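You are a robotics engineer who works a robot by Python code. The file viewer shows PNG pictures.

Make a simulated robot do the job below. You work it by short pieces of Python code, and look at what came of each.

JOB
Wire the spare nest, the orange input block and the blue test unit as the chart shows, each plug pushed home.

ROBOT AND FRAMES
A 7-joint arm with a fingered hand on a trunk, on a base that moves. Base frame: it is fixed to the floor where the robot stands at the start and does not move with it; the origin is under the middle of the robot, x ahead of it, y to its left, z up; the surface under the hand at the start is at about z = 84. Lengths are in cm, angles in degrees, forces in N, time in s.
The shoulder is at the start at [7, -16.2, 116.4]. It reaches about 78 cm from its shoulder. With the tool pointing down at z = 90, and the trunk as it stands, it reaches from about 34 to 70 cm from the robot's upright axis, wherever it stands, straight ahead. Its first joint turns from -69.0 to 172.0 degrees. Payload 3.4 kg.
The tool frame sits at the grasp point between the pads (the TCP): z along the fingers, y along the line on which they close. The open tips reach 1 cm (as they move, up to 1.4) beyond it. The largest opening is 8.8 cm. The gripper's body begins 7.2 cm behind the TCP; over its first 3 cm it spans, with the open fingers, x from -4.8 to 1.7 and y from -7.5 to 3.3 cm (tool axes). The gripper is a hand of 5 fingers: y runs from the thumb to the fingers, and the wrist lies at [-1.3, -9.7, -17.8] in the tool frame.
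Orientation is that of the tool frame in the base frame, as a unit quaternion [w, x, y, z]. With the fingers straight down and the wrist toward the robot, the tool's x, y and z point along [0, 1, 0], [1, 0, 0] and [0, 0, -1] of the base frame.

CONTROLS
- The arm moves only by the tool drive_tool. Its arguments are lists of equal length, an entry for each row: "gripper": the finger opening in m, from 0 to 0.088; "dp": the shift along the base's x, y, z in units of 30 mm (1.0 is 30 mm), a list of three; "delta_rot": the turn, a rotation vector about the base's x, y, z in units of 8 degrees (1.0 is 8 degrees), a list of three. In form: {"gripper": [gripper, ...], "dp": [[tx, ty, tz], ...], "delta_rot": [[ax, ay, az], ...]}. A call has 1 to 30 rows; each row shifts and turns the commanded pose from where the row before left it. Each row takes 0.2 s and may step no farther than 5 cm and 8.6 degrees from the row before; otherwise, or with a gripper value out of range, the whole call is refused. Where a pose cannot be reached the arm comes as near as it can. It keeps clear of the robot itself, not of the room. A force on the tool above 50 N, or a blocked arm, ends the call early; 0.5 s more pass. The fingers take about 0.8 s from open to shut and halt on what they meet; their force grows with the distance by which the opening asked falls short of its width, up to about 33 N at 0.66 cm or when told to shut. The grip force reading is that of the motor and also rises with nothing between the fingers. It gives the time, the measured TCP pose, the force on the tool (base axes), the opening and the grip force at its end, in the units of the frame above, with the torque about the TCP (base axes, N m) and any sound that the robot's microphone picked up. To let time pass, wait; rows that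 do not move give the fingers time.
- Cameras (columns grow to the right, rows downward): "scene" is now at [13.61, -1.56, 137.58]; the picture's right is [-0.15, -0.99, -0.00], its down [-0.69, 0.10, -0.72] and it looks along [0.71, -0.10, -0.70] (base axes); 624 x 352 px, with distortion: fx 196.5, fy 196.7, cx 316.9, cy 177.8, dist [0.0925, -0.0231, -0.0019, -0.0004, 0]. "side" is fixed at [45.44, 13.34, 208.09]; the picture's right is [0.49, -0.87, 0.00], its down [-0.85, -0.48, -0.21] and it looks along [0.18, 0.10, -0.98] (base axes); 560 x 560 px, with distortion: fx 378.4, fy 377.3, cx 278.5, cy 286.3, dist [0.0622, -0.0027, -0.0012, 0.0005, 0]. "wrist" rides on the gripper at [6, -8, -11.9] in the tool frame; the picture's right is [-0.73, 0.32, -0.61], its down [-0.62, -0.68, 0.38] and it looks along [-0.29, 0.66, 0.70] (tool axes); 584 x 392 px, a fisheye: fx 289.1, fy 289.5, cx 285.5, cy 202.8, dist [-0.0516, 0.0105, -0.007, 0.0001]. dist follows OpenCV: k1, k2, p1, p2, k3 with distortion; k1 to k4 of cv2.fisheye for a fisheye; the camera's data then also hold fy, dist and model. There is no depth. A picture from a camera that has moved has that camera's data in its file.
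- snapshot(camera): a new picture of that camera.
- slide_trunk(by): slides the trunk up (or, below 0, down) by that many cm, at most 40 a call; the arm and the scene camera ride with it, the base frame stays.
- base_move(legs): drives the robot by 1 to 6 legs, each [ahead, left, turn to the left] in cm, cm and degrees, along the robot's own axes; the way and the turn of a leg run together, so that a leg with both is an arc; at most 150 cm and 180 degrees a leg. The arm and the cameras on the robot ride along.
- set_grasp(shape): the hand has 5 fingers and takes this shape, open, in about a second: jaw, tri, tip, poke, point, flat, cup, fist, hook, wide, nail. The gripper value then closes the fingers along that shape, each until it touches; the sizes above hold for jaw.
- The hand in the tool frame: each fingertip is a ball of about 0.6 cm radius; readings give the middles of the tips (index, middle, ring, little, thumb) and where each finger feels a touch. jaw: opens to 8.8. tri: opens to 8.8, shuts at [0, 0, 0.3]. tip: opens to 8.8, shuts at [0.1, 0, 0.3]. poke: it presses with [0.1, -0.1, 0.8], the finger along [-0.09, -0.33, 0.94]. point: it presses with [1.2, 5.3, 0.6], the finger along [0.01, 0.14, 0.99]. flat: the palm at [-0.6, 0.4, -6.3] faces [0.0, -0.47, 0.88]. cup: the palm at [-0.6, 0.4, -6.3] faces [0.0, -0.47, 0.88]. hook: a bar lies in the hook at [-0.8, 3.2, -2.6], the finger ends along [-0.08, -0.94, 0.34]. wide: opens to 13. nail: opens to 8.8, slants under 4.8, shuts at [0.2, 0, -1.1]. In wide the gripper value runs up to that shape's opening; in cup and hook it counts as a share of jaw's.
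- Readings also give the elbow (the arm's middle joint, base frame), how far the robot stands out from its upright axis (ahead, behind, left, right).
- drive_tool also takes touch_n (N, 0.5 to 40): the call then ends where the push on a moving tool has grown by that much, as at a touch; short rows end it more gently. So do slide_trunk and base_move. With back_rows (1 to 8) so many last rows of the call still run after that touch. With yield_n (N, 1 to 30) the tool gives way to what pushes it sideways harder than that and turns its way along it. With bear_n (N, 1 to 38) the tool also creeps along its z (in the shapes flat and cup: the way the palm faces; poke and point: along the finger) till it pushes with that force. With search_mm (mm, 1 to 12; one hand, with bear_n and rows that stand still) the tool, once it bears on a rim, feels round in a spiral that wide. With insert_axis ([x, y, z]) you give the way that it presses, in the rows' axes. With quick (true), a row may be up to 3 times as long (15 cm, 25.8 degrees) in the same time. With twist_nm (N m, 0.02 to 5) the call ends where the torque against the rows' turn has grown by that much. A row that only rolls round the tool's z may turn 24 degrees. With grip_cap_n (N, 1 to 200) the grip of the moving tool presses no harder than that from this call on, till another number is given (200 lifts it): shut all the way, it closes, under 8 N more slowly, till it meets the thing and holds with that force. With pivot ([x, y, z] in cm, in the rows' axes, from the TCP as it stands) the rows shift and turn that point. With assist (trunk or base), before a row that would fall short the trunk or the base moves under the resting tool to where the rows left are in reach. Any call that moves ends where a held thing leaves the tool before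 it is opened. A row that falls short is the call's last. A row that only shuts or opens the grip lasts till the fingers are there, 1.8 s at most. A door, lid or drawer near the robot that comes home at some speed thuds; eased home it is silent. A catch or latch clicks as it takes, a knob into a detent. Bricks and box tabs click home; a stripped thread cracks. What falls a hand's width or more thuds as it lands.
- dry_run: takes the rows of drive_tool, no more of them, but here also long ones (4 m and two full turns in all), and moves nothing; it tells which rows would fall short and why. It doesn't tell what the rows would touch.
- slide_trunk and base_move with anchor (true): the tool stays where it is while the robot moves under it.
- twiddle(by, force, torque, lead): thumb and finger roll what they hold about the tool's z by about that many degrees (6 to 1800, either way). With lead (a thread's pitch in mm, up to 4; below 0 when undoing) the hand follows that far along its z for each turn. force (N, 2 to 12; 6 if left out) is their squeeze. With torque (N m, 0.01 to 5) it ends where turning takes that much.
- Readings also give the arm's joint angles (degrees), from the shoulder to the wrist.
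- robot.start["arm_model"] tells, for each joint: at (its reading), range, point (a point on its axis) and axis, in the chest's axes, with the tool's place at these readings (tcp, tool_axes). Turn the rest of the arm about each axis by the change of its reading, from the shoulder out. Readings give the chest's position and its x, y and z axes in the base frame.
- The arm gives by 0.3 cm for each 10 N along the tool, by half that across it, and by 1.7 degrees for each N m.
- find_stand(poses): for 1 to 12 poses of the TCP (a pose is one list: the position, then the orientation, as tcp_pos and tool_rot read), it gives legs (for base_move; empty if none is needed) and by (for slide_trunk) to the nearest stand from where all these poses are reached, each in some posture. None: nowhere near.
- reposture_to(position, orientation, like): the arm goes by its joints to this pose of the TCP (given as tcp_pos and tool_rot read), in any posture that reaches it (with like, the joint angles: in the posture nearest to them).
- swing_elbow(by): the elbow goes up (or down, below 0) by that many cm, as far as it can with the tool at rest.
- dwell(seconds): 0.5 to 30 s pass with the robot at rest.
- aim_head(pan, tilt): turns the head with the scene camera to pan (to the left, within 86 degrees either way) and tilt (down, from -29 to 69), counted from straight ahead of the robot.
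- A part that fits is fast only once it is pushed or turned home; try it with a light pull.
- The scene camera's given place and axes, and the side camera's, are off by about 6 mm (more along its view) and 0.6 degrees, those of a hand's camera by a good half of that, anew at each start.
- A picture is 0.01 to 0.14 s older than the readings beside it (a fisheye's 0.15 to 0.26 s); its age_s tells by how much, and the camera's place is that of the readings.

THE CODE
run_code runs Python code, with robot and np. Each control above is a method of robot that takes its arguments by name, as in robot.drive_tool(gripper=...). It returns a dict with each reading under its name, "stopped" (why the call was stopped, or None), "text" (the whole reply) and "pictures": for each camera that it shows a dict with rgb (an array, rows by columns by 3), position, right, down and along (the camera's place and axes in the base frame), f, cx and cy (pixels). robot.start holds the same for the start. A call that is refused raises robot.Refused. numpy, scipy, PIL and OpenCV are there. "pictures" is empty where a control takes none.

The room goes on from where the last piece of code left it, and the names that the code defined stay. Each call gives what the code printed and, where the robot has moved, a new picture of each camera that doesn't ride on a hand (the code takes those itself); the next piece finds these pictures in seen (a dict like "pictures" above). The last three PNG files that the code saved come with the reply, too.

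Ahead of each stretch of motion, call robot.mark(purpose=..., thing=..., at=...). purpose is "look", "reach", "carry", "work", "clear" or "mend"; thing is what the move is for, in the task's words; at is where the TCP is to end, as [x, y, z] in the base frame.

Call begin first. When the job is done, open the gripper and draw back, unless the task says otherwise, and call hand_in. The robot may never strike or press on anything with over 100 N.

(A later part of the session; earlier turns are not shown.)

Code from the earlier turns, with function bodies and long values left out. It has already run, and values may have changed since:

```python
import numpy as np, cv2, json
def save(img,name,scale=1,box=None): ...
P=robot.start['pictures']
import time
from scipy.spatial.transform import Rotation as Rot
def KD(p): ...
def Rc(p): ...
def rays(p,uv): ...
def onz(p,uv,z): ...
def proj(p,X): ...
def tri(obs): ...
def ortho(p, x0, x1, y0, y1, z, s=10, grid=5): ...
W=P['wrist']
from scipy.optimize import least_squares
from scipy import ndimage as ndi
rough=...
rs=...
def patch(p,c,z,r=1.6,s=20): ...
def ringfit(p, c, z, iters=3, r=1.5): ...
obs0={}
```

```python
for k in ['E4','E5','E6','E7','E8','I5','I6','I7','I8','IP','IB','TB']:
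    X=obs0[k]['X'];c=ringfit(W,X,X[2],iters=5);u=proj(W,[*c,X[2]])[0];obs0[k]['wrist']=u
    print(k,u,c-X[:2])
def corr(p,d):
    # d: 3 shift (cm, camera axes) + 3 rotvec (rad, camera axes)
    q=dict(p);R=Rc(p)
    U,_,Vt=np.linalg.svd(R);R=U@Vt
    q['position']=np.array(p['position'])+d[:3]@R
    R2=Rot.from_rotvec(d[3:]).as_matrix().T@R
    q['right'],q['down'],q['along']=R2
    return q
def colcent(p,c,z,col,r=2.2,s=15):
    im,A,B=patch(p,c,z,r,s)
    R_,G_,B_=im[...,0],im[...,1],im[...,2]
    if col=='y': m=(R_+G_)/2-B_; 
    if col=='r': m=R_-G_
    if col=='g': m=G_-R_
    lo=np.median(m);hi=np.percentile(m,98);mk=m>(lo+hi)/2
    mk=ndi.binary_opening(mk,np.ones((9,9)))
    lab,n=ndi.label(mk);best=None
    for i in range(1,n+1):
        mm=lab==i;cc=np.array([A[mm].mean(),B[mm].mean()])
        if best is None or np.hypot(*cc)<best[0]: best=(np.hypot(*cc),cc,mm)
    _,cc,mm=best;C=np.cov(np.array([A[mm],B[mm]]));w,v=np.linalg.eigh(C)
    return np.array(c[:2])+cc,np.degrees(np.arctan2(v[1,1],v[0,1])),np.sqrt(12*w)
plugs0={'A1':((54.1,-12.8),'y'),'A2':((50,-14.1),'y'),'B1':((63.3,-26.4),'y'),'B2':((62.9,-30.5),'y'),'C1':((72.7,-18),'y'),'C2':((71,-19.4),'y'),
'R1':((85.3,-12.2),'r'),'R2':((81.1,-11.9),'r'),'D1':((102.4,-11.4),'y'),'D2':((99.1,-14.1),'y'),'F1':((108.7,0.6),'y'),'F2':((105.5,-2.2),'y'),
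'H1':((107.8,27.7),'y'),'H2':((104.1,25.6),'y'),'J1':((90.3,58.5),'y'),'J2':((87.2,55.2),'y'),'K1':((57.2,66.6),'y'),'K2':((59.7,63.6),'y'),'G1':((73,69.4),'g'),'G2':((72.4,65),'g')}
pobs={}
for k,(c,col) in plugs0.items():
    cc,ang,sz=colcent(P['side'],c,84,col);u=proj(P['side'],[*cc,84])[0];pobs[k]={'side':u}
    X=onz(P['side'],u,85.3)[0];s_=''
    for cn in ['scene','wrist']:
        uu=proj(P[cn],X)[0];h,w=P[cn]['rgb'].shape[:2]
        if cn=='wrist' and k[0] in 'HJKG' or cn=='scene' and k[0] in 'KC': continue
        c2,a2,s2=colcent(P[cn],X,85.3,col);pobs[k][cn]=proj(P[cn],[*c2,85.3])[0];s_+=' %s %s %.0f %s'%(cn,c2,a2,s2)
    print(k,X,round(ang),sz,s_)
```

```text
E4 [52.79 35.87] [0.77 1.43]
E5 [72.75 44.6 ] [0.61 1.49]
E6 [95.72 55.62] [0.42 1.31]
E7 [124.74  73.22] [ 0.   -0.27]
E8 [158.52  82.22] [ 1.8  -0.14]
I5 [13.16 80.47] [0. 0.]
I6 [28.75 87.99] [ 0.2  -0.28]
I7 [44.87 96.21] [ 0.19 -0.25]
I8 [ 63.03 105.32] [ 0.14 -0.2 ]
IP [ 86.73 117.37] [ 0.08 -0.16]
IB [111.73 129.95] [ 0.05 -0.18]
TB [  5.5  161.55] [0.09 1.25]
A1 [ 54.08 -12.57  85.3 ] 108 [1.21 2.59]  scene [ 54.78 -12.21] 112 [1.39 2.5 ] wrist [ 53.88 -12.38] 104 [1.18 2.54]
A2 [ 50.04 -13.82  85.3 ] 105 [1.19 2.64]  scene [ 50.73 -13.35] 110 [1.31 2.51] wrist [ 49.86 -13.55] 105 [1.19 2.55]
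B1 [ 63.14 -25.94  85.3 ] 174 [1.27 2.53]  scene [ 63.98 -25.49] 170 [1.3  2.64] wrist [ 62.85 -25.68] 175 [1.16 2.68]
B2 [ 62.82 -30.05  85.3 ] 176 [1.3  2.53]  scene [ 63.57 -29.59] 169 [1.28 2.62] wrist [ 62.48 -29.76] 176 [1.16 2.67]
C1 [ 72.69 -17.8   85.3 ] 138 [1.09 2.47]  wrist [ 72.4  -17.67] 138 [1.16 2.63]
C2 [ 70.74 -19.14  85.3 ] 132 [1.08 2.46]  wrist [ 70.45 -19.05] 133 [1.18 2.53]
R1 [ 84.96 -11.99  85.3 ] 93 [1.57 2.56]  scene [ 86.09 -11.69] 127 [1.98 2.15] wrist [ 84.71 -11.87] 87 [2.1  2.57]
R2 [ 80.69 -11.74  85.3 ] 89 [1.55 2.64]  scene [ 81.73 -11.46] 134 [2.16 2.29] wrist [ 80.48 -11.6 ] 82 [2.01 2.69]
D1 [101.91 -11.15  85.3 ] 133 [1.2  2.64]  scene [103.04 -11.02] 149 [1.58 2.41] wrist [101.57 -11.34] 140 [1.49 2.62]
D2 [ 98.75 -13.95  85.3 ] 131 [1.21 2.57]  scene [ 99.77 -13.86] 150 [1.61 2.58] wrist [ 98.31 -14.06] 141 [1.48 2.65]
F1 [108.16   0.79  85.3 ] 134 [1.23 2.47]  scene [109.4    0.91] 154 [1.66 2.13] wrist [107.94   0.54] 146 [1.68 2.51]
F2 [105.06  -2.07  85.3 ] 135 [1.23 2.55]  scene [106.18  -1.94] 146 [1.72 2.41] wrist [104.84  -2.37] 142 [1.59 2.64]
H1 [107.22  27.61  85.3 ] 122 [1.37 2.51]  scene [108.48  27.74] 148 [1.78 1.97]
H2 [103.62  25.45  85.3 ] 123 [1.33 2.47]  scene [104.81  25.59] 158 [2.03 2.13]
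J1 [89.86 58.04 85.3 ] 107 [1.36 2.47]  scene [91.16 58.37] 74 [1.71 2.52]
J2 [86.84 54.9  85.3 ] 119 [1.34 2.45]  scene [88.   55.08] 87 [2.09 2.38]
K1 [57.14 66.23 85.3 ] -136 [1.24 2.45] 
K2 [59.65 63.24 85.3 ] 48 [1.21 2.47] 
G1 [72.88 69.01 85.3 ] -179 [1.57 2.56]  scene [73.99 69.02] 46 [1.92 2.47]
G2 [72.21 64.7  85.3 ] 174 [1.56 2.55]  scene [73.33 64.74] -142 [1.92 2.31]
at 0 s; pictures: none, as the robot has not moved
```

```python
def ringfind(p,c,z,search=1.0,s=20,ro=0.95,ri=0.33,blur=None):
    c=np.array(c[:2],float)
    im,A,B=patch(p,c,z,r=search+1.3,s=s);b=np.ascontiguousarray(im[...,2])
    g=np.arange(-1.3,1.3+1e-6,1/s);a,bb=np.meshgrid(g,g,indexing='ij');rr=np.hypot(a,bb)
    T=((rr<ro)&(rr>ri)).astype(np.float32)
    dist=np.linalg.norm(np.array([*c,z])-p['position']);T=ndi.gaussian_filter(T,max(0.7,0.7*dist/p['f']*s))
    M=cv2.matchTemplate(b,T,cv2.TM_CCOEFF_NORMED)
    i,j=np.unravel_index(M.argmax(),M.shape);sc=M[i,j]
    def sub(m1,m0,p1): 
        d=m1-2*m0+p1;return 0 if abs(d)<1e-9 else 0.5*(m1-p1)/d
    di=sub(M[i-1,j],M[i,j],M[i+1,j]) if 0<i<M.shape[0]-1 else 0
    dj=sub(M[i,j-1],M[i,j],M[i,j+1]) if 0<j<M.shape[1]-1 else 0
    n=(M.shape[0]-1)/2
    return c+np.array([i+di-n,j+dj-n])/s,float(sc)
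for k in obs0:
    X=obs0[k]['X'];ri=0.5 if k[1] in 'PB' else 0.33
    out=''
    for cn in ['side','scene','wrist']:
        if cn=='wrist' and k not in ['E4','E5','E6','E7','E8','I5','I6','I7','I8','IP','IB','TB']: continue
        c,sc=ringfind(P[cn],X,X[2],ri=ri);u=proj(P[cn],[*c,X[2]])[0];obs0[k][cn]=u;out+=' %s %s %.2f'%(cn,c-X[:2],sc)
    print(k,out)
names=list(obs0);pn=list(pobs)
def sockets(g):
    S={}
    u=np.array([np.sin(g[3]),-np.cos(g[3]),0])
    for i in range(8): S['E%d'%(i+1)]=np.array([g[0],g[1],g[2]])+u*g[4]*i
    u=np.array([np.sin(g[8]),-np.cos(g[8]),0])
    for i in range(8): S['I%d'%(i+1)]=np.array(g[5:8])+u*g[9]*i
    S['IP']=S['I8']+u*g[10];S['IB']=S['IP']+u*g[11]
    u=np.array([np.sin(g[15]),-np.cos(g[15]),0])
    S['TP']=np.array(g[12:15]);S['TB']=S['TP']+u*g[16]
    return S
g0=np.array([64.27,45.04,88.5,.305,6.6,52.5,39.3,88.5,.305,4.54,5.4,5.2,46.4,12,89.1,.305,5.9])
def res(x):
    d={'side':x[:6],'scene':x[6:12],'wrist':x[12:18]};S=sockets(x[18:35]);zp=x[35];PP=x[36:].reshape(-1,2)
    Q={c:corr(P[c],d[c]) for c in d};r=[]
    for k in names:
        for c in d:
            if c in obs0[k]: r+=list((proj(Q[c],S[k])[0]-obs0[k][c])/0.2)
    for i,k in enumerate(pn):
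        for c in pobs[k]: r+=list((proj(Q[c],[*PP[i],zp+(0.2 if k[0] in 'RG' else 0)])[0]-pobs[k][c])/0.4)
    for c,s in (('side',1),('scene',1),('wrist',.55)):
        r+=list(d[c][:3]/(np.array([.35,.35,.6])*s))+list(d[c][3:]/np.radians(.35*s))
    return np.array(r)
x0=np.r_[np.zeros(18),g0,85.2,np.array([plugs0[k][0] for k in pn]).ravel()]
sol=least_squares(res,x0,loss='soft_l1');x=sol.x
print(np.sqrt(np.mean(sol.fun**2)))
for i,c in enumerate(['side','scene','wrist']): print(c,x[6*i:6*i+3],np.degrees(x[6*i+3:6*i+6]))
print(x[18:35],np.degrees(x[[21,26,33]]),x[35])
CAL={'side':x[:6].copy(),'scene':x[6:12].copy(),'wrist':x[12:18].copy()};G=x[18:35].copy();S=sockets(G)
PL={k:x[36:].reshape(-1,2)[i] for i,k in enumerate(pn)}
print(S);print(PL)
```

```text
E1  side [-0.16  0.23] 0.95 scene [ 0.17 -0.27] 0.95
E2  side [-0.12  0.19] 0.95 scene [ 0.09 -0.16] 0.94
E3  side [-0.07  0.12] 0.95 scene [ 0.09 -0.14] 0.94
E4  side [-0.05  0.09] 0.95 scene [ 0.08 -0.09] 0.96 wrist [-0.29 -0.79] 0.97
E5  side [-0.03  0.06] 0.95 scene [ 0.03 -0.06] 0.93 wrist [-0.41 -0.82] 0.98
E6  side [-0.02  0.02] 0.93 scene [ 0.05 -0.04] 0.97 wrist [-0.53 -0.78] 0.98
E7  side [ 0.   -0.05] 0.93 scene [0.03 0.02] 0.92 wrist [-0.53 -0.65] 0.98
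E8  side [ 0.01 -0.07] 0.93 scene [-0.02  0.07] 0.95 wrist [-0.75 -0.67] 0.97
I1  side [-0.17  0.2 ] 0.87 scene [ 0.14 -0.24] 0.93
I2  side [-0.14  0.17] 0.86 scene [ 0.11 -0.2 ] 0.93
I3  side [-0.11  0.14] 0.90 scene [ 0.06 -0.19] 0.90
I4  side [-0.07  0.11] 0.91 scene [ 0.05 -0.12] 0.94
I5  side [-0.05  0.08] 0.87 scene [ 0.03 -0.1 ] 0.94 wrist [-0.17 -0.79] 0.97
I6  side [-0.02  0.06] 0.74 scene [ 0.02 -0.05] 0.94 wrist [-0.2  -0.79] 0.97
I7  side [-0.02 -0.01] 0.75 scene [-0.03 -0.01] 0.89 wrist [-0.25 -0.77] 0.97
I8  side [-0.01 -0.01] 0.92 scene [-0.03  0.01] 0.94 wrist [-0.36 -0.69] 0.98
IP  side [ 0.03 -0.03] 0.57 scene [0.   0.04] 0.80 wrist [-0.46 -0.63] 0.97
IB  side [ 0.01 -0.1 ] 0.48 scene [-1.   -0.62] 0.43 wrist [-0.53 -0.58] 0.80
TP  side [-0.01  0.01] 0.49 scene [ 0.   -0.02] 0.57
TB  side [1.   0.89] 0.40 scene [1. 1.] 0.33 wrist [-0.37  0.9 ] 0.32
2.018694359943703
side [ 0.05 -0.04  0.16] [ 0.11 -0.03  0.44]
scene [ 0.24  0.15 -0.66] [-0.41  0.03  0.15]
wrist [-0.02 -0.08  0.02] [ 0.04  0.02 -0.11]
[64.66 45.68 87.58  0.3   6.71 52.76 39.96 87.35  0.3   4.61  5.5   5.32 46.54 12.34 87.85  0.42  5.26] [17.1  17.15 23.98] 85.10545214854203
{'E1': array([64.66, 45.68, 87.58]), 'E2': array([66.64, 39.26, 87.58]), 'E3': array([68.61, 32.84, 87.58]), 'E4': array([70.58, 26.43, 87.58]), 'E5': array([72.56, 20.01, 87.58]), 'E6': array([74.53, 13.59, 87.58]), 'E7': array([76.51,  7.18, 87.58]), 'E8': array([78.48,  0.76, 87.58]), 'I1': array([52.76, 39.96, 87.35]), 'I2': array([54.12, 35.55, 87.35]), 'I3': array([55.48, 31.15, 87.35]), 'I4': array([56.84, 26.74, 87.35]), 'I5': array([58.2 , 22.33, 87.35]), 'I6': array([59.56, 17.93, 87.35]), 'I7': array([60.92, 13.52, 87.35]), 'I8': array([62.28,  9.12, 87.35]), 'IP': array([63.9 ,  3.86, 87.35]), 'IB': array([65.47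, -1.22, 87.35]), 'TP': array([46.54, 12.34, 87.85]), 'TB': array([48.68,  7.53, 87.85])}
{'A1': array([ 54.01, -12.33]), 'A2': array([ 49.97, -13.51]), 'B1': array([ 63.04, -25.69]), 'B2': array([ 62.67, -29.8 ]), 'C1': array([ 72.62, -17.63]), 'C2': array([ 70.66, -19.  ]), 'R1': array([ 84.81, -11.83]), 'R2': array([ 80.56, -11.56]), 'D1': array([101.9 , -11.22]), 'D2': array([ 98.68, -13.98]), 'F1': array([108.25,   0.69]), 'F2': array([105.13,  -2.19]), 'H1': array([107.55,  27.5 ]), 'H2': array([103.92,  25.36]), 'J1': array([90.43, 58.2 ]), 'J2': array([87.37, 55.03]), 'K1': array([57.72, 66.56]), 'K2': array([60.21, 63.54]), 'G1': array([73.42, 69.11]), 'G2': array([72.73, 64.8 ])}
at 0 s; pictures: none, as the robot has not moved
```

```python
TH=np.radians(17.15);UU=np.array([np.sin(TH),-np.cos(TH),0]);VV=np.array([np.cos(TH),np.sin(TH),0])
def ringfind(p,k,c,z=None,search=1.0,s=20,mask=None):
    if z is None: z=c[2]
    c=np.array(c[:2],float);h=1.45
    im,A,B=patch(p,c,z,r=search+h,s=s)
    b=np.ascontiguousarray(im[...,0] if k[0]=='T' else im[...,2])
    g=np.arange(-h,h+1e-6,1/s);a,bb=np.meshgrid(g,g,indexing='ij');rr=np.hypot(a,bb)
    if k[1]=='P': T=(rr<1.05)&(rr>0.55)
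    elif k[1]=='B': T=(rr<1.05)&~((abs(a*UU[0]+bb*UU[1])<0.68)&(abs(a*VV[0]+bb*VV[1])<0.52))
    else: T=(rr<0.98)&(rr>0.36)
    dist=np.linalg.norm(np.array([*c,z])-p['position']);T=ndi.gaussian_filter(T.astype(np.float32),max(0.7,0.7*dist/p['f']*s))
    M=cv2.matchTemplate(b,T,cv2.TM_CCOEFF_NORMED)
    i,j=np.unravel_index(M.argmax(),M.shape);sc=M[i,j]
    def sub(m1,m0,p1): 
        d=m1-2*m0+p1;return 0 if abs(d)<1e-9 else 0.5*(m1-p1)/d
    di=sub(M[i-1,j],M[i,j],M[i+1,j]) if 0<i<M.shape[0]-1 else 0
    dj=sub(M[i,j-1],M[i,j],M[i,j+1]) if 0<j<M.shape[1]-1 else 0
    n=(M.shape[0]-1)/2
    return np.r_[c+np.array([i+di-n,j+dj-n])/s,z],float(sc)
for k in ['IP','IB','TP','TB']:
    X=obs0[k]['X'];out=''
    for cn in ['side','scene','wrist']:
        if cn=='wrist' and k=='TP': continue
        c,sc=ringfind(P[cn],k,X);obs0[k][cn]=proj(P[cn],c)[0];out+=' %s %s %.2f'%(cn,c-X,sc)
    print(k,out)
sol=least_squares(res,x0,loss='soft_l1');x=sol.x
print(np.sqrt(np.mean(sol.fun**2)))
for i,c in enumerate(['side','scene','wrist']): print(c,x[6*i:6*i+3],np.degrees(x[6*i+3:6*i+6]))
print(x[18:35],np.degrees(x[[21,26,33]]),x[35])
CAL={'side':x[:6].copy(),'scene':x[6:12].copy(),'wrist':x[12:18].copy()};G=x[18:35].copy();S=sockets(G)
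PL={k:x[36:].reshape(-1,2)[i] for i,k in enumerate(pn)}
def cam(p,name): return corr(p,CAL[name])
sc_=cam(P['scene'],'scene');sd_=cam(P['side'],'side')
def uvz(X): X=np.array(X,float);return np.array([X[...,:3]@UU,X[...,:3]@VV,X[...,2]]).T
print('table corners',uvz(onz(sd_,[[47,345.5],[504.5,442],[522.5,210],[115,138]],84.4)))
print('leg foot, floor',uvz(onz(sc_,[[377,265]],0)),'wall floor line',uvz(onz(sc_,[[405,150],[470,218],[565,300]],0)))
for nm,a,b in [('chart top right',(182,297.3),(43,175.5)),('chart bottom right',(190,357.5),(123,299.5)),('chart foot back',(204.8,300),(136.5,232)),('nest back right',(382.5,246.7),(283,134.5))]:
    X,e=tri([(sd_,a),(sc_,b)]);print(nm,X,uvz(X),e)
print('chart top left',uvz(onz(sd_,[[22.5,265.5]],104)))
for k in S: print(k,uvz(S[k]),end='; ')
print()
for k in PL: print(k,uvz([*PL[k],85]),end='; ')
```

```text
IP  side [ 0.06 -0.02  0.  ] 0.59 scene [-0.01  0.04  0.  ] 0.88 wrist [-0.46 -0.63  0.  ] 0.93
IB  side [ 0.03 -0.07  0.  ] 0.68 scene [-0.07  0.06  0.  ] 0.67 wrist [-0.53 -0.58  0.  ] 0.92
TP  side [0.   0.02 0.  ] 0.90 scene [-0.   -0.03  0.  ] 0.92
TB  side [ 0.01 -0.02  0.  ] 0.87 scene [-0.02  0.04  0.  ] 0.90 wrist [-0.11 -0.71  0.  ] 0.87
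0.34109063047206845
side [ 0.03 -0.05  0.2 ] [ 0.1  -0.01  0.41]
scene [ 0.26  0.17 -0.63] [-0.41  0.04  0.13]
wrist [-0.01 -0.08  0.02] [ 0.02  0.04 -0.14]
[64.66 45.66 87.53  0.3   6.71 52.76 39.94 87.3   0.3   4.61  5.51  5.3  46.6  12.34 87.66  0.3   6.01] [17.13 17.18 17.05] 85.040885748291
table corners [[-72.7   39.5   84.4 ]
 [ 70.79  39.85  84.4 ]
 [ 70.77 115.47  84.4 ]
 [-72.75 114.36  84.4 ]]
leg foot, floor [[65.91 44.25  0.  ]] wall floor line [[175.53 134.41   0.  ]
 [155.42  43.5    0.  ]
 [151.1  -16.08   0.  ]]
chart top right [ 48.83  44.16 110.39] [-27.8   59.69 110.39] [0.07, 0.07]
chart bottom right [34.28 39.75 84.5 ] [-27.88  44.48  84.5 ] [0.1, 0.1]
chart foot back [52.55 45.35 84.3 ] [-27.84  63.58  84.3 ] [0.09, 0.09]
nest back right [96.68  2.07 86.03] [26.53 92.99 86.03] [0.1, 0.1]
chart top left [[-74.59  60.49 104.  ]]
E1 [-24.57  75.25  87.53]; E2 [-17.85  75.25  87.53]; E3 [-11.14  75.25  87.53]; E4 [-4.42 75.25 87.53]; E5 [ 2.29 75.24 87.53]; E6 [ 9.01 75.24 87.53]; E7 [15.72 75.24 87.53]; E8 [22.43 75.24 87.53]; I1 [-22.61  62.19  87.3 ]; I2 [-18.    62.19  87.3 ]; I3 [-13.39  62.2   87.3 ]; I4 [-8.77 62.2  87.3 ]; I5 [-4.16 62.2  87.3 ]; I6 [ 0.45 62.2  87.3 ]; I7 [ 5.06 62.21 87.3 ]; I8 [ 9.67 62.21 87.3 ]; IP [15.17 62.21 87.3 ]; IB [20.48 62.22 87.3 ]; TP [ 1.95 48.17 87.66]; TB [ 7.96 48.16 87.66]; 
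A1 [27.74 47.98 85.  ]; A2 [27.68 43.76 85.  ]; B1 [43.19 52.68 85.  ]; B2 [47.01 51.12 85.  ]; C1 [38.3  64.22 85.  ]; C2 [39.04 61.95 85.  ]; R1 [36.35 77.6  85.  ]; R2 [34.84 73.61 85.  ]; D1 [40.81 94.11 85.  ]; D2 [42.5  90.22 85.  ]; F1 [ 31.28 103.69  85.  ]; F2 [33.12 99.86 85.  ]; H1 [  5.44 110.9   85.  ]; H2 [  6.42 106.8   85.  ]; J1 [-28.94 103.57  85.  ]; J2 [-26.81  99.72  85.  ]; K1 [-46.57  74.77  85.  ]; K2 [-42.95  76.26  85.  ]; G1 [-44.38  90.53  85.  ]; G2 [-40.46  88.6   85.  ];
at 0 s; pictures: none, as the robot has not moved
```

```python
robot.mark(purpose='reach',thing='plug of the first lead',at=[49.4,-23.6,115.3])
r=robot.set_grasp(shape='tip');print(r['text'])
w=robot.snapshot(camera='wrist');Wt=w['pictures']['wrist']
save(Wt['rgb'],'a.png',2)
sc=robot.snapshot(camera='scene')['pictures']['scene'];save(sc['rgb'],'b.png',8,(360,30,480,150))
```

```text
t: 0.9
tcp_pos: [49.45, -23.65, 115.29]
tool_rot: [-0.001, 0.707, 0.708, 0.0]
wrist_force: [-0.2, -0.2, -0.3]
torque: [-0.01, -0.03, -0.02]
opening: 8.79
finger_force: 0.1
shape: tip
fingertips: [[-0.04, 4.95, 0.16], [-0.74, -0.26, -3.46], [-2.07, -0.56, -4.24], [-3.11, -0.73, -4.6], [0.01, -5.01, 0.14]]
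joint angles: [121.6, 61.7, -95.8, 109.6, 84.0, -80.9, 48.5]
elbow: [22.05, -41.83, 125.08]
trunk travel left (down, up): [-65.0, 29.0]
robot x, y, heading: [-0.22, 0.09, -0.0]
stands out: [55.1, 26.1, 26.1, 48.9]
chest position: [0.02, -0.28, 116.34]
chest axes: [[1.0, 0.0, -0.0005], [0.0, 1.0, 0.002], [0.0005, -0.002, 1.0]]
head pan, tilt: [-8.5, 44.2]
at 1 s; pictures: scene, side, a.png, b.png
```

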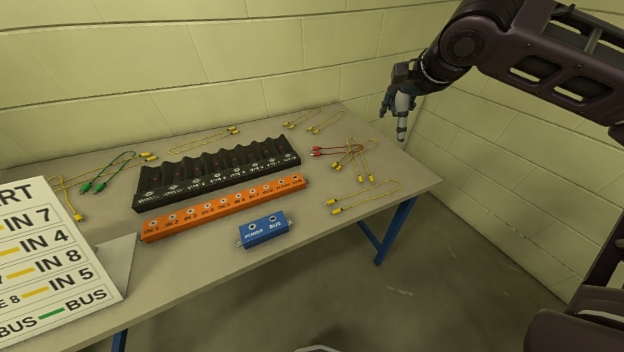

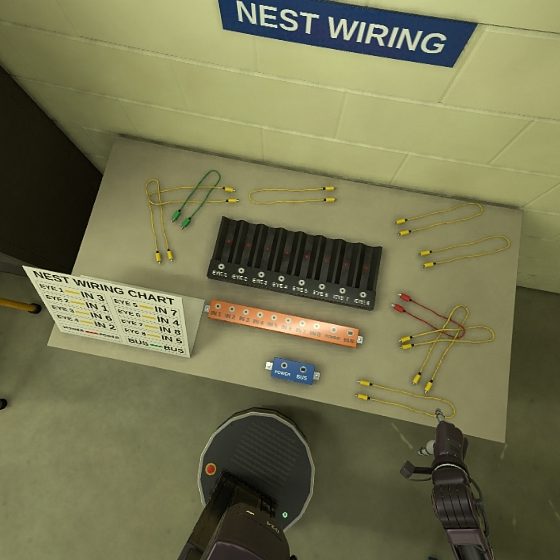

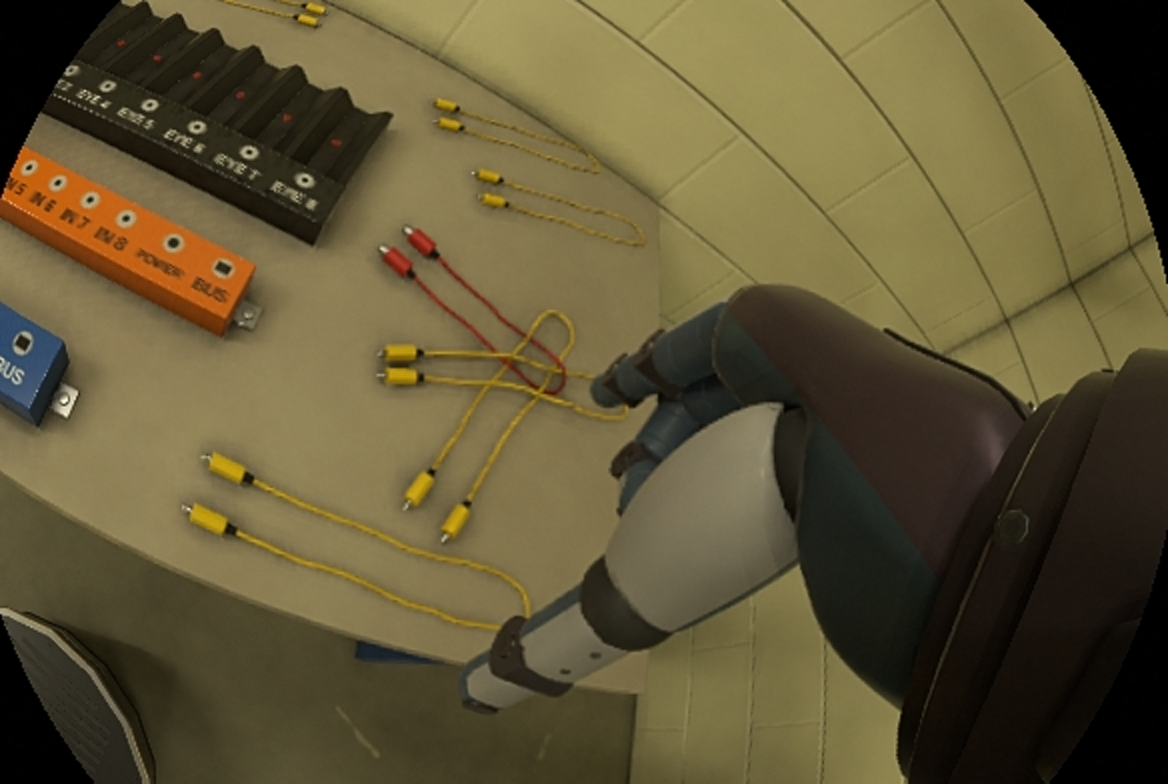

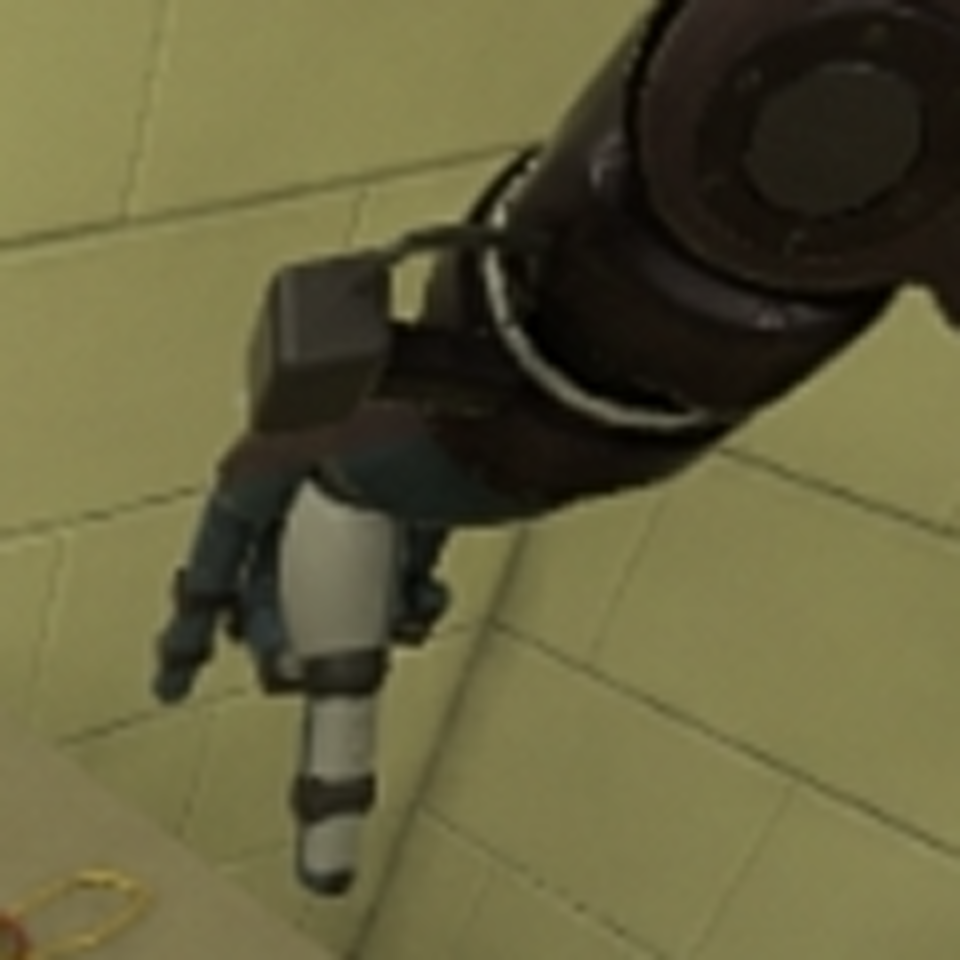

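```python
AM=robot.start['arm_model'];Q0=np.array(AM['at']);LIM=np.array(AM['range']);JP=np.array(AM['point']);JA=np.array(AM['axis']);JA/=np.linalg.norm(JA,axis=1,keepdims=True)
T0p=np.array(AM['tcp']);T0R=np.array(AM['tool_axes']).T
U_,_,V_=np.linalg.svd(T0R);T0R=U_@V_
def rod(a,t):
    K=np.array([[0,-a[2],a[1]],[a[2],0,-a[0]],[-a[1],a[0],0]]);return np.eye(3)+np.sin(t)*K+(1-np.cos(t))*K@K
def fk(q):
    R=np.eye(3);t=np.zeros(3);pts=[];ax=[]
    for i in range(7):
        pts.append(R@JP[i]+t);ax.append(R@JA[i])
        Ri=rod(JA[i],np.radians(q[i]-Q0[i]));ti=JP[i]-Ri@JP[i]
        t=R@ti+t;R=R@Ri
    return R@T0p+t,R@T0R,np.array(pts),np.array(ax)
QREST=np.array([50,30,-30,80,0,0,0.])
def logR(R): return Rot.from_matrix(R).as_rotvec()
def ik(p,R,q,iters=60,pref=0.15):
    q=np.array(q,float);mid=LIM.mean(1);hw=(LIM[:,1]-LIM[:,0])/2
    for it in range(iters):
        pp,RR,pts,ax=fk(q);e=np.r_[p-pp,20*logR(R@RR.T)]
        J=np.r_[np.cross(ax,pp-pts).T,20*ax.T]
        Ji=J.T@np.linalg.inv(J@J.T+0.5*np.eye(6))
        s=(q-mid)/hw;g=-(s**3*np.abs(s)+0.1*s)*pref*(it<iters-8)
        dq=Ji@e+(np.eye(7)-Ji@J)@g
        dq=np.degrees(dq);m=np.abs(dq).max()
        if m>15: dq*=15/m
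        q=np.clip(q+dq,LIM[:,0],LIM[:,1])
    pp,RR,pts,ax=fk(q);e=np.r_[p-pp,20*logR(R@RR.T)]
    return q,np.linalg.norm(e),pts
def Rz(a): return rod(np.array([0,0,1.]),np.radians(a))
def B(u,v,z): return UU*u+VV*v+np.array([0,0,z])
def hd(a): a=np.radians(a)+TH;return np.array([np.cos(a),np.sin(a),0])   # table heading -> base vector
DN=np.array([0,0,-1.])
def Rpick(head,th,roll=0):
    a=hd(head);c,s=np.cos(np.radians(th)),np.sin(np.radians(abs(th)));sg=np.sign(th)
    z=a*c+DN*s;x=sg*(a*s-DN*c);R=np.c_[x,np.cross(z,x),z]
    return rod(a,np.radians(roll))@R
def Rins(f,th):
    f=hd(f);c,s=np.cos(np.radians(th)),np.sin(np.radians(abs(th)));sg=np.sign(th)
    z=DN*c+f*s;x=sg*(DN*s-f*c);return np.c_[x,np.cross(z,x),z]
def tochest(p,R,st):
    u,v,h,z=st;Rb=Rz(h+np.degrees(TH));return Rb.T@(p-B(u,v,z)),Rb.T@R
SEEDS=[Q0,np.array([60,30,-40,80,0,0,0.]),np.array([60,60,-60,80,90,-40,60.]),np.array([60,60,-60,80,-90,40,-90.]),np.array([60,60,-60,80,90,-40,-60.])]
def margin(q): return np.minimum(q-LIM[:,0],LIM[:,1]-q)
def reach(p,R,st,seeds=None):
    pc,Rc_=tochest(p,R,st);out=[]
    for s in (seeds if seeds is not None else SEEDS):
        q,e,pts=ik(pc,Rc_,s);out.append((e>0.1,-min(margin(q).min(),20),q,e,pts))
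    out.sort(key=lambda t:t[:2]);return out[0][2:]
PH={'A1':89,'A2':88,'B1':157,'B2':159,'C1':121,'C2':116,'R1':73,'R2':73,'D1':116,'D2':114,'F1':117,'F2':118,'H1':-75,'H2':-75,'J1':-90,'J2':-78,'K1':-153,'K2':-149,'G1':164,'G2':158}
t=time.time()
for st in [(8,20,0,116.3),(8,22,0,124)]:
    print(st)
    for k in ['A1','A2','B1','B2','C1','C2','R1','R2']:
        q,e,pts=reach(np.r_[PL[k],85.1],Rpick(PH[k],47),st,[Q0]);print(k,q.round(),round(e,2),'elbow',pts[3].round())
    for k in ['I6','E3','I7','E5','I8','E7','IP','TP']:
        for f in (-30,10):
            q,e,pts=reach(S[k]+[0,0,1.5],Rins(f,47),st,[Q0]);print(k,f,q.round(),round(e,2),'elbow',pts[3].round())
print(time.time()-t)
```

```text
(8, 20, 0, 116.3)
A1 [ 100.  103. -147.  135.   -1.   -6.  108.] 3.7 elbow [  2. -46.  -3.]
A2 [  95.  113. -147.  138.   25.   -4.   74.] 3.01 elbow [ -3. -45.  -3.]
B1 [ 63.  70. -94.  64. 142. -81. -72.] 4.85 elbow [ 19. -44.  -6.]
B2 [  69.   69. -104.   55.  144.  -81.  -81.] 8.03 elbow [ 19. -44.  -5.]
C1 [ 33.  62. -41.  67. 126. -72. -36.] 0.0 elbow [ 18. -42. -12.]
C2 [ 22.  68. -34.  76. 129. -64. -34.] 0.0 elbow [ 14. -44. -11.]
R1 [ 39.  60. -52.  79.  90. -26.  31.] 0.0 elbow [ 19. -41. -12.]
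R2 [ 49.  69. -74.  92.  77. -13.  54.] 0.0 elbow [ 18. -44.  -8.]
I6 -30 [  99.   -5. -131.  123.   23.  -81.   75.] 2.22 elbow [ 37. -11.   3.]
I6 10 [ 57.  33. -87. 126.  19. -50. -11.] 0.0 elbow [ 30. -30. -15.]
E3 -30 [ 65.  -8. -88.  76.   9. -71.  17.] 0.0 elbow [ 34.  -9. -13.]
E3 10 [ 68.   7. -88.  82.  39. -34. -24.] 0.0 elbow [ 36. -17. -11.]
I7 -30 [  79.   17. -115.  131.    8.  -81.   48.] 6.07 elbow [ 36. -23.  -7.]
I7 10 [ 56.  42. -85. 130.  22. -45. -15.] 0.0 elbow [ 28. -35. -14.]
E5 -30 [ 65.  17. -87. 101.  10. -71.  17.] 0.0 elbow [ 34. -22. -13.]
E5 10 [ 72.  30. -93.  98.  45. -27. -29.] 0.0 elbow [ 34. -29.  -9.]
I8 -30 [ 43.  31. -78. 136.  -4. -81.   9.] 4.14 elbow [ 26. -30. -20.]
I8 10 [ 55.  52. -84. 131.  26. -38. -20.] 0.0 elbow [ 25. -38. -12.]
E7 -30 [ 58.  40. -79. 113.  12. -61.   8.] 0.0 elbow [ 29. -34. -13.]
E7 10 [  94.   45. -125.  101.   40.   -1.  -14.] 0.0 elbow [ 31. -36.  -0.]
IP -30 [ 40.  44. -75. 140.  -2. -81.   9.] 0.0 elbow [ 23. -35. -18.]
IP 10 [ 55.  63. -85. 131.  35. -28. -29.] 0.0 elbow [ 21. -42.  -9.]
TP -30 [ 116.  -23. -133.  142.   44.  -81.  121.] 8.52 elbow [33. -2. 10.]
TP 10 [ 31.  32. -83. 144.  -1. -74. -18.] 4.89 elbow [ 21. -30. -24.]
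(8, 22, 0, 124)
A1 [ 113.  113. -147.  130.   -0.   -2.   93.] 20.08 elbow [ -2. -45.  -6.]
A2 [ 106.  119. -147.  131.   20.    1.   67.] 17.8 elbow [ -5. -44.  -6.]
B1 [ 47.  63. -85.  54. 139. -81. -80.] 3.65 elbow [ 19. -42. -11.]
B2 [ 52.  62. -95.  43. 143. -81. -90.] 6.96 elbow [ 20. -42. -11.]
C1 [ 25.  54. -35.  57. 122. -72. -46.] 0.0 elbow [ 17. -40. -16.]
C2 [ 14.  58. -27.  67. 123. -66. -42.] 0.0 elbow [ 14. -41. -16.]
R1 [  63.   58. -106.   71.   37.    9.  102.] 0.0 elbow [ 23. -41.  -9.]
R2 [ 47.  64. -87.  84.  49.   1.  81.] 0.0 elbow [ 19. -43. -11.]
I6 -30 [ 12.   8. -62. 115. -28. -75. -13.] 0.0 elbow [ 14. -18. -30.]
I6 10 [ 44.  32. -87. 119.   7. -43. -13.] 0.0 elbow [ 26. -30. -20.]
E3 -30 [ 47. -10. -80.  70.  -8. -65.  12.] 0.0 elbow [ 29.  -8. -20.]
E3 10 [ 60.   6. -92.  77.  27. -28. -19.] 0.0 elbow [ 34. -16. -16.]
I7 -30 [ 10.  15. -59. 122. -24. -73. -13.] 0.0 elbow [ 14. -22. -30.]
I7 10 [ 44.  41. -87. 122.   8. -38. -14.] 0.0 elbow [ 24. -34. -18.]
E5 -30 [ 45.  15. -78.  96.  -5. -66.   9.] 0.0 elbow [ 29. -21. -21.]
E5 10 [ 64.  28. -98.  94.  26. -20. -16.] 0.0 elbow [ 32. -28. -13.]
I8 -30 [ 12.  26. -60. 127. -20. -72.  -7.] 0.0 elbow [ 15. -27. -28.]
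I8 10 [ 44.  50. -88. 124.   9. -31. -15.] 0.0 elbow [ 22. -38. -16.]
E7 -30 [ 43.  38. -75. 108.  -0. -55.   9.] 0.0 elbow [ 25. -33. -18.]
E7 10 [  74.   46. -113.   97.   16.   -2.   -3.] 0.0 elbow [ 29. -36.  -7.]
IP -30 [ 17.  40. -65. 131. -16. -68.   3.] 0.0 elbow [ 16. -34. -24.]
IP 10 [ 46.  60. -90. 124.  10. -21. -15.] 0.0 elbow [ 20. -41. -12.]
TP -30 [  92.  -23. -147.  134.   39.  -81.  122.] 13.87 elbow [35. -2. -2.]
TP 10 [ 14.  35. -82. 139. -12. -57. -23.] 0.0 elbow [ 14. -31. -26.]
1.6468851566314697
at 1 s; pictures: none, as the robot has not moved
```

```python
pz,Rz0,ptsz,axz=fk(np.zeros(7));print(pz,'\n',Rz0,'\n',ptsz,'\n',axz)
```

```text
[  3.99 -14.84 -77.01] 
 [[-0.   0.8 -0.6]
 [ 1.  -0.  -0. ]
 [-0.  -0.6 -0.8]] 
 [[  6.93  -9.28   0.02]
 [  6.94 -15.93   0.03]
 [  6.93 -15.95  -9.24]
 [  9.8  -16.   -30.87]
 [  6.95 -16.02 -39.22]
 [  6.96 -16.05 -56.98]
 [  6.95 -16.07 -62.48]] 
 [[ 0. -1.  0.]
 [-1.  0. -0.]
 [ 0. -0. -1.]
 [ 0. -1.  0.]
 [ 0. -0. -1.]
 [ 0. -1.  0.]
 [ 0. -0. -1.]]
at 1 s; pictures: none, as the robot has not moved
```

```python
SH=np.array([6.93,-15.93,0.03]);EL=np.array([2.87,0,-30.9]);WR=np.array([-2.87,0,-26.11]);WT=Rz0.T@(ptsz[5]-pz)
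print(WT)
def Ry_(a): c,s=np.cos(a),np.sin(a);return np.array([[c,0,s],[0,1,0],[-s,0,c]])
q4g=np.linspace(13,150,400);dg=np.array([np.linalg.norm(EL+Ry_(-np.radians(a))@WR) for a in q4g])
PSI=np.radians(np.arange(-30,151,5.))
def aik(p,R):
    # all postures over the elbow swivel (0 = elbow down, 90 = elbow out to the right)
    w=p+R@WT-SH;d=np.linalg.norm(w)
    if d>dg[0] or d<dg[-1]: return None
    q4=np.interp(-d,-dg,q4g);R4=Ry_(-np.radians(q4));w0=EL+R4@WR;w0/=np.linalg.norm(w0)
    n0=EL-(EL@w0)*w0;n0/=np.linalg.norm(n0);F0=np.c_[w0,n0,np.cross(w0,n0)]
    wn=w/d;dn=np.array([-0.35,0,-1.]);dn=dn-(dn@wn)*wn;dn/=np.linalg.norm(dn);rt=np.cross(dn,wn)
    n=np.cos(PSI)[:,None]*dn+np.sin(PSI)[:,None]*rt
    F=np.stack([np.broadcast_to(wn,n.shape),n,np.cross(wn,n)],2);Rs=F@F0.T
    # Rs=Ry(a)Rx(b)Rz(c)
    b=np.arcsin(np.clip(-Rs[:,1,2],-1,1));a=np.arctan2(Rs[:,0,2],Rs[:,2,2]);c=np.arctan2(Rs[:,1,0],Rs[:,1,1])
    Rw=np.transpose(Rs@R4,(0,2,1))@(R@Rz0.T)
    bb=np.arccos(np.clip(Rw[:,2,2],-1,1));aa=np.arctan2(Rw[:,1,2],Rw[:,0,2]);cc=np.arctan2(Rw[:,2,1],-Rw[:,2,0])
    q=np.degrees(np.c_[-a,-b,-c,np.full(len(a),np.radians(q4)),-aa,-bb,-cc])
    q[:,0]=(q[:,0]+120)%360-120
    q2=q.copy();q2[:,4]=(q2[:,4]+360)%360-180;q2[:,6]=(q2[:,6]+360)%360-180;q2[:,5]*=-1
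    el=SH+Rs@EL
    return q,q2,el,SH+w
pc,Rc_=tochest(S['E3']+[0,0,1.5],Rins(10,47),(8,22,0,124));q,q2,el,w=aik(pc,Rc_);print(q[14],el[14],fk(q[14])[0],pc,fk(q2[14])[0])
def score(p,R,st,full=False,branch=0):
    pc,Rc_=tochest(p,R,st);o=aik(pc,Rc_)
    if o is None: 
        d=np.linalg.norm(pc+Rc_@WT-SH);v=-20-abs(d-40)
        return (v,None,None) if full else v
    q=o[branch];el=o[2];w=o[3]
    m=np.minimum(q-LIM[:,0],LIM[:,1]-q);m[:,3]=np.minimum(q[:,3]-28,LIM[3,1]-q[:,3]+4)
    m=m.min(1)
    m=np.minimum(m,(el[:,2]+st[3]-96)*3)          # elbow over the table
    m=np.minimum(m,(-el[:,1]-16+np.maximum(el[:,0]-22,0))*2+5)   # elbow off the chest
    m=np.minimum(m,(np.hypot(w[0]-5,w[1])-24)*3)      # wrist off the chest
    m=np.minimum(m,25)-0.04*np.abs(np.degrees(PSI)-45)
    i=m.argmax()
    return (m[i],q[i],np.degrees(PSI[i])) if full else m[i]
def pickpose(k,th=47): return np.r_[PL[k],85.1],Rpick(PH[k],th)
def best_stand(poses,us=range(-30,50,5),vs=range(0,46,4),hs=(-17,0,15,30,45),zs=(116,124,132,140),n=5):
    out=[]
    for u in us:
        for v in vs:
            for h in hs:
                for z in zs:
                    st=(u,v,h,z);m=99
                    for ps in poses:
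                        ps=ps if isinstance(ps,list) else [ps]
                        m=min(m,max(score(p,R,st) for p,R in ps))
                        if m<0: break
                    out.append((round(float(m),1),st))
    out.sort(reverse=True);return out[:n]
def inspose(k,fs=(-30,-10,10),th=47): return [(S[k]+[0,0,1.5],Rins(f,th)) for f in fs]
t=time.time()
for L,a,b in [('A','I6','E3'),('B','I8','E7'),('C','I7','E5'),('R','IP','TP')]:
    print(L,best_stand([pickpose(L+'1'),pickpose(L+'2'),inspose(a),inspose(b)]))
print(time.time()-t)
```

```text
[ -1.26  -9.68 -17.78]
[ 35.12  -2.15 -52.51  77.07  30.42 -43.74 -65.34] [ 26.07 -12.49 -24.15] [ 53.22  19.04 -35.05] [ 53.25  19.14 -34.97] [ 53.23  19.04 -35.03]
A [(25.0, (0, 12, 15, 132)), (24.8, (-5, 8, 15, 132)), (24.6, (-5, 12, 15, 132)), (24.5, (0, 8, 30, 132)), (24.5, (-5, 4, 30, 132))]
B [(24.0, (45, 20, 45, 132)), (24.0, (45, 16, 45, 132)), (23.8, (45, 20, 30, 124)), (23.8, (45, 16, 30, 124)), (23.6, (45, 20, 45, 140))]
C [(25.0, (35, 16, 45, 132)), (24.8, (30, 16, 45, 132)), (24.6, (30, 16, 30, 132)), (24.6, (30, 12, 45, 132)), (24.4, (40, 20, 45, 132))]
R [(24.2, (40, 8, 45, 132)), (24.0, (45, 4, 45, 124)), (23.9, (45, 8, 45, 132)), (23.8, (35, 4, 30, 124)), (23.6, (45, 12, 45, 132))]
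15.172433137893677
at 1 s; pictures: none, as the robot has not moved
```

```python
t=time.time()
def lead(L,a,b,th=47,fs=(-30,-10,10)): return [pickpose(L+'1',th),pickpose(L+'2',th),inspose(a,fs,th),inspose(b,fs,th)]
kw=dict(us=range(-40,60,4),vs=range(0,46,3),hs=(0,15,30,45,60),zs=(116,124,132,140),n=4)
print('ABCR',best_stand(lead('B','I8','E7')+lead('A','I6','E3')+lead('C','I7','E5')+lead('R','IP','TP'),**kw))
print('ABCR f<=-10',best_stand(lead('B','I8','E7',fs=(-10,))+lead('A','I6','E3',fs=(-10,))+lead('C','I7','E5',fs=(-10,))+lead('R','IP','TP',fs=(-10,)),**kw))
print('D',best_stand(lead('D','I5','E8'),**kw))
print('DF',best_stand(lead('F','I4','E6')+lead('D','I5','E8'),**kw))
print('H',best_stand(lead('H','I2','E4',-47,(0,30,60)),**kw))
print('J',best_stand(lead('J','I3','E1',-47,(0,30,60)),**kw))
print('K+',best_stand(lead('K','I1','E2'),**kw))
print('K-',best_stand(lead('K','I1','E2',-47,(0,30,60)),**kw))
print('G+',best_stand([pickpose('G1'),pickpose('G2')],**kw))
print(time.time()-t)
```

```text
ABCR [(1.0, (24, 9, 30, 116)), (0.5, (28, 9, 45, 124)), (0.3, (28, 12, 45, 124)), (-0.0, (52, 15, 60, 140))]
ABCR f<=-10 [(-0.0, (44, 36, 45, 116)), (-0.0, (44, 21, 60, 124)), (-0.0, (44, 18, 30, 140)), (-0.0, (32, 9, 60, 124))]
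D [(23.6, (56, 24, 60, 116)), (22.5, (52, 27, 60, 124)), (22.4, (52, 24, 60, 116)), (22.2, (52, 30, 60, 124))]
DF [(10.9, (48, 36, 60, 124)), (9.4, (44, 33, 45, 116)), (8.8, (52, 36, 60, 124)), (7.3, (48, 33, 60, 116))]
H [(-0.0, (24, 42, 60, 116)), (-0.1, (-8, 42, 0, 124)), (-0.1, (-28, 36, 30, 124)), (-0.2, (20, 45, 45, 116))]
J [(9.3, (-40, 36, 15, 124)), (6.1, (-40, 42, 0, 124)), (6.0, (-36, 36, 15, 124)), (6.0, (-40, 30, 30, 116))]
K+ [(5.7, (-40, 45, 0, 124)), (4.3, (-40, 45, 15, 132)), (4.1, (-40, 42, 15, 124)), (3.6, (-36, 45, 15, 132))]
K- [(-0.0, (-36, 45, 60, 124)), (-0.1, (-40, 36, 60, 132)), (-0.2, (-40, 45, 45, 132)), (-0.4, (-32, 45, 60, 124))]
G+ [(24.4, (-8, 45, 60, 124)), (24.4, (-12, 45, 60, 124)), (24.4, (-12, 42, 60, 124)), (24.4, (-16, 45, 60, 124))]
19.91082501411438
at 1 s; pictures: none, as the robot has not moved
```

```python
from scipy.spatial.transform import Slerp
def q2R(q): return Rot.from_quat([q[1],q[2],q[3],q[0]]).as_matrix()
def R2q(R): q=Rot.from_matrix(R).as_quat();return [float(q[3]),float(q[0]),float(q[1]),float(q[2])]
ST={'p':np.array(r['tcp_pos']),'R':q2R(r['tool_rot']),'g':8.8,'r':r}
def upd(r,sync=False):
    ST['r']=r
    if sync: ST['p']=np.array(r['tcp_pos']);ST['R']=q2R(r['tool_rot'])
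def stand():
    r=ST['r'];x,y,h=r['robot x, y, heading'];a=uvz([x,y,0]);return (a[0],a[1],h-np.degrees(TH),r['chest position'][2])
def path(wps,v=4.0,w=7.0,blend=4.0,acc=1.2,p0=None,R0=None,g0=None):
    # wps: (pos,R,opening cm); None keeps the last.  Rounded corners, eased ends.
    Ps=[ST['p'] if p0 is None else p0];Rs=[ST['R'] if R0 is None else R0];Gs=[ST['g'] if g0 is None else g0]
    for p,R,g in wps:
        Ps.append(Ps[-1] if p is None else np.array(p,float));Rs.append(Rs[-1] if R is None else R);Gs.append(Gs[-1] if g is None else g)
    L=[max(np.linalg.norm(Ps[i+1]-Ps[i]),np.degrees(np.linalg.norm(logR(Rs[i+1]@Rs[i].T)))*v/w,1e-3) for i in range(len(wps))]
    s=np.r_[0,np.cumsum(L)];tot=s[-1]
    n=1
    while True:
        sp=np.minimum(v,acc*np.minimum(np.arange(1,n+1),np.arange(n,0,-1)))
        if sp.sum()>=tot-1e-9: break
        n+=1
    ss=np.cumsum(sp)/sp.sum()*tot;sl=Slerp(s,Rot.from_matrix(np.array(Rs)));Ps=np.array(Ps);out=[]
    for t in ss:
        b=min(blend,t*0.6,(tot-t)*0.6);tt=np.clip(t+np.linspace(-b,b,9),0,tot)
        out.append((np.array([np.interp(tt,s,Ps[:,i]).mean() for i in range(3)]),sl(tt).mean().as_matrix(),float(np.interp(t,s,Gs))))
    return out
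def rows(pl,p0=None,R0=None):
    p=ST['p'] if p0 is None else p0;R=ST['R'] if R0 is None else R0;d=dict(gripper=[],dp=[],delta_rot=[])
    for pp,RR,g in pl:
        d['gripper'].append(float(np.clip(g/100,0,0.088)));d['dp'].append(((pp-p)/3).tolist());d['delta_rot'].append((np.degrees(logR(RR@R.T))/8).tolist());p,R=pp,RR
    return d
def brief(r):
    e=np.array(r['tcp_pos'])-ST['p'];a=np.degrees(logR(q2R(r['tool_rot'])@ST['R'].T))
    print('t',r['t'],'uvz',uvz(r['tcp_pos']),'err',e,a,'F',r['wrist_force'],'open',r['opening'],r['finger_force'],'q',np.round(r['joint angles']),'stop',r['stopped'])
    known=('t:','tcp_pos','tool_rot','wrist_force','torque','opening','finger_force','shape','fingertips','joint angles','elbow','trunk travel','robot x','stands out','chest','head pan')
    for l in r['text'].split('\n'):
        if l and not l.startswith(known): print('   |',l)
def run(pl,**kw):
    for i in range(0,len(pl),30):
        ch=pl[i:i+30];r=robot.drive_tool(**rows(ch),**kw)
        ST['p'],ST['R'],ST['g']=ch[-1];brief(r)
        upd(r,sync=bool(r['stopped']) or 'bear_n' in kw or 'yield_n' in kw)
        if r['stopped']: break
    return r
def dry(pl):
    st=max(1,int(np.ceil(len(pl)/30)));ch=pl[::-1][::st][::-1]
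    print('dry:',robot.dry_run(**rows(ch))['text'][:600])
def go(wps,kw={},**k): return run(path(wps,**k),**kw)
def tostand(u,v,h,via=[]):
    x,y,hh=ST['r']['robot x, y, heading'];legs=[]
    for (u_,v_,h_) in list(via)+[(u,v,h)]:
        T=B(u_,v_,0);H=h_+np.degrees(TH);d=Rz(-hh)@np.array([T[0]-x,T[1]-y,0]);dh=np.radians(H-hh)
        if abs(dh)>1e-3:
            M=np.array([[np.sin(dh),-(1-np.cos(dh))],[1-np.cos(dh),np.sin(dh)]])/dh;d=np.linalg.solve(M,d[:2])
        legs.append([float(d[0]),float(d[1]),float(H-hh)]);x,y,hh=T[0],T[1],H
    r=robot.base_move(legs=legs);upd(r,True);brief(r);print('stand',np.round(stand(),1));return r
def trunk(z):
    r=robot.slide_trunk(by=float(z-stand()[3]));upd(r,True);brief(r);return r
PICS=[]
def snap(name='wrist'):
    o=robot.snapshot(camera=name);p=o['pictures'][name]
    p['name']=name;p['tcp']=np.array(o.get('tcp_pos',ST['r']['tcp_pos']));p['R']=q2R(o.get('tool_rot',ST['r']['tool_rot']));PICS.append(p)
    return cam(p,name)
def mark(pu,th,at): robot.mark(purpose=pu,thing=th,at=[round(float(a),1) for a in at])
for z in (116.3,124,130):
    print(z,best_stand([pickpose('A1'),pickpose('A2')]+inspose('I6',(-10,10))+inspose('E3',(-10,10,30)),us=range(-20,30,3),vs=range(0,30,2),hs=(-17,0,10,20,30,40),zs=(z,),n=4))
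```

```text
116.3 [(23.4, (-14, 16, -17, 116.3)), (23.4, (-17, 18, -17, 116.3)), (23.4, (-17, 16, -17, 116.3)), (23.2, (-11, 16, -17, 116.3))]
124 [(24.0, (-8, 14, 0, 124)), (24.0, (-11, 16, 0, 124)), (24.0, (-11, 14, 0, 124)), (23.8, (-14, 14, 0, 124))]
130 [(24.0, (-11, 14, 10, 130)), (23.4, (-8, 14, 10, 130)), (23.1, (-11, 18, 0, 130)), (22.9, (-2, 12, 20, 130))]
at 1 s; pictures: none, as the robot has not moved
```

```python
W['name']='wrist'
p,R=pickpose('A1');hov=p+[0,0,5]
mark('reach','first plug of the yellow lead for EYE 3 - IN 6',p)
tostand(-13,16,-17.15)
w1=snap();s1=snap('scene')
pl=path([(hov,R,3.4)]);print(len(pl));dry(pl)
save(w1['rgb'],'a.png',2)
```

```text
t 2.9 uvz [ 24.12  56.72 115.23] err [0. 0. 0.] [0. 0. 0.] F [-0.3, 0.8, 0.3] open 8.79 0.0 q [122.  62. -96. 110.  84. -81.  49.] stop None
stand [-12.5  15.9 -16.8 116.4]
10
dry: every row is in reach
fingertips at the last pose, as now bent (base frame): [[58.5, -10.9, 90.0], [54.4, -15.6, 92.4], [54.5, -17.0, 92.0], [54.8, -18.2, 91.8], [49.0, -13.7, 90.0]]
at 3 s; pictures: scene, side, a.png
```

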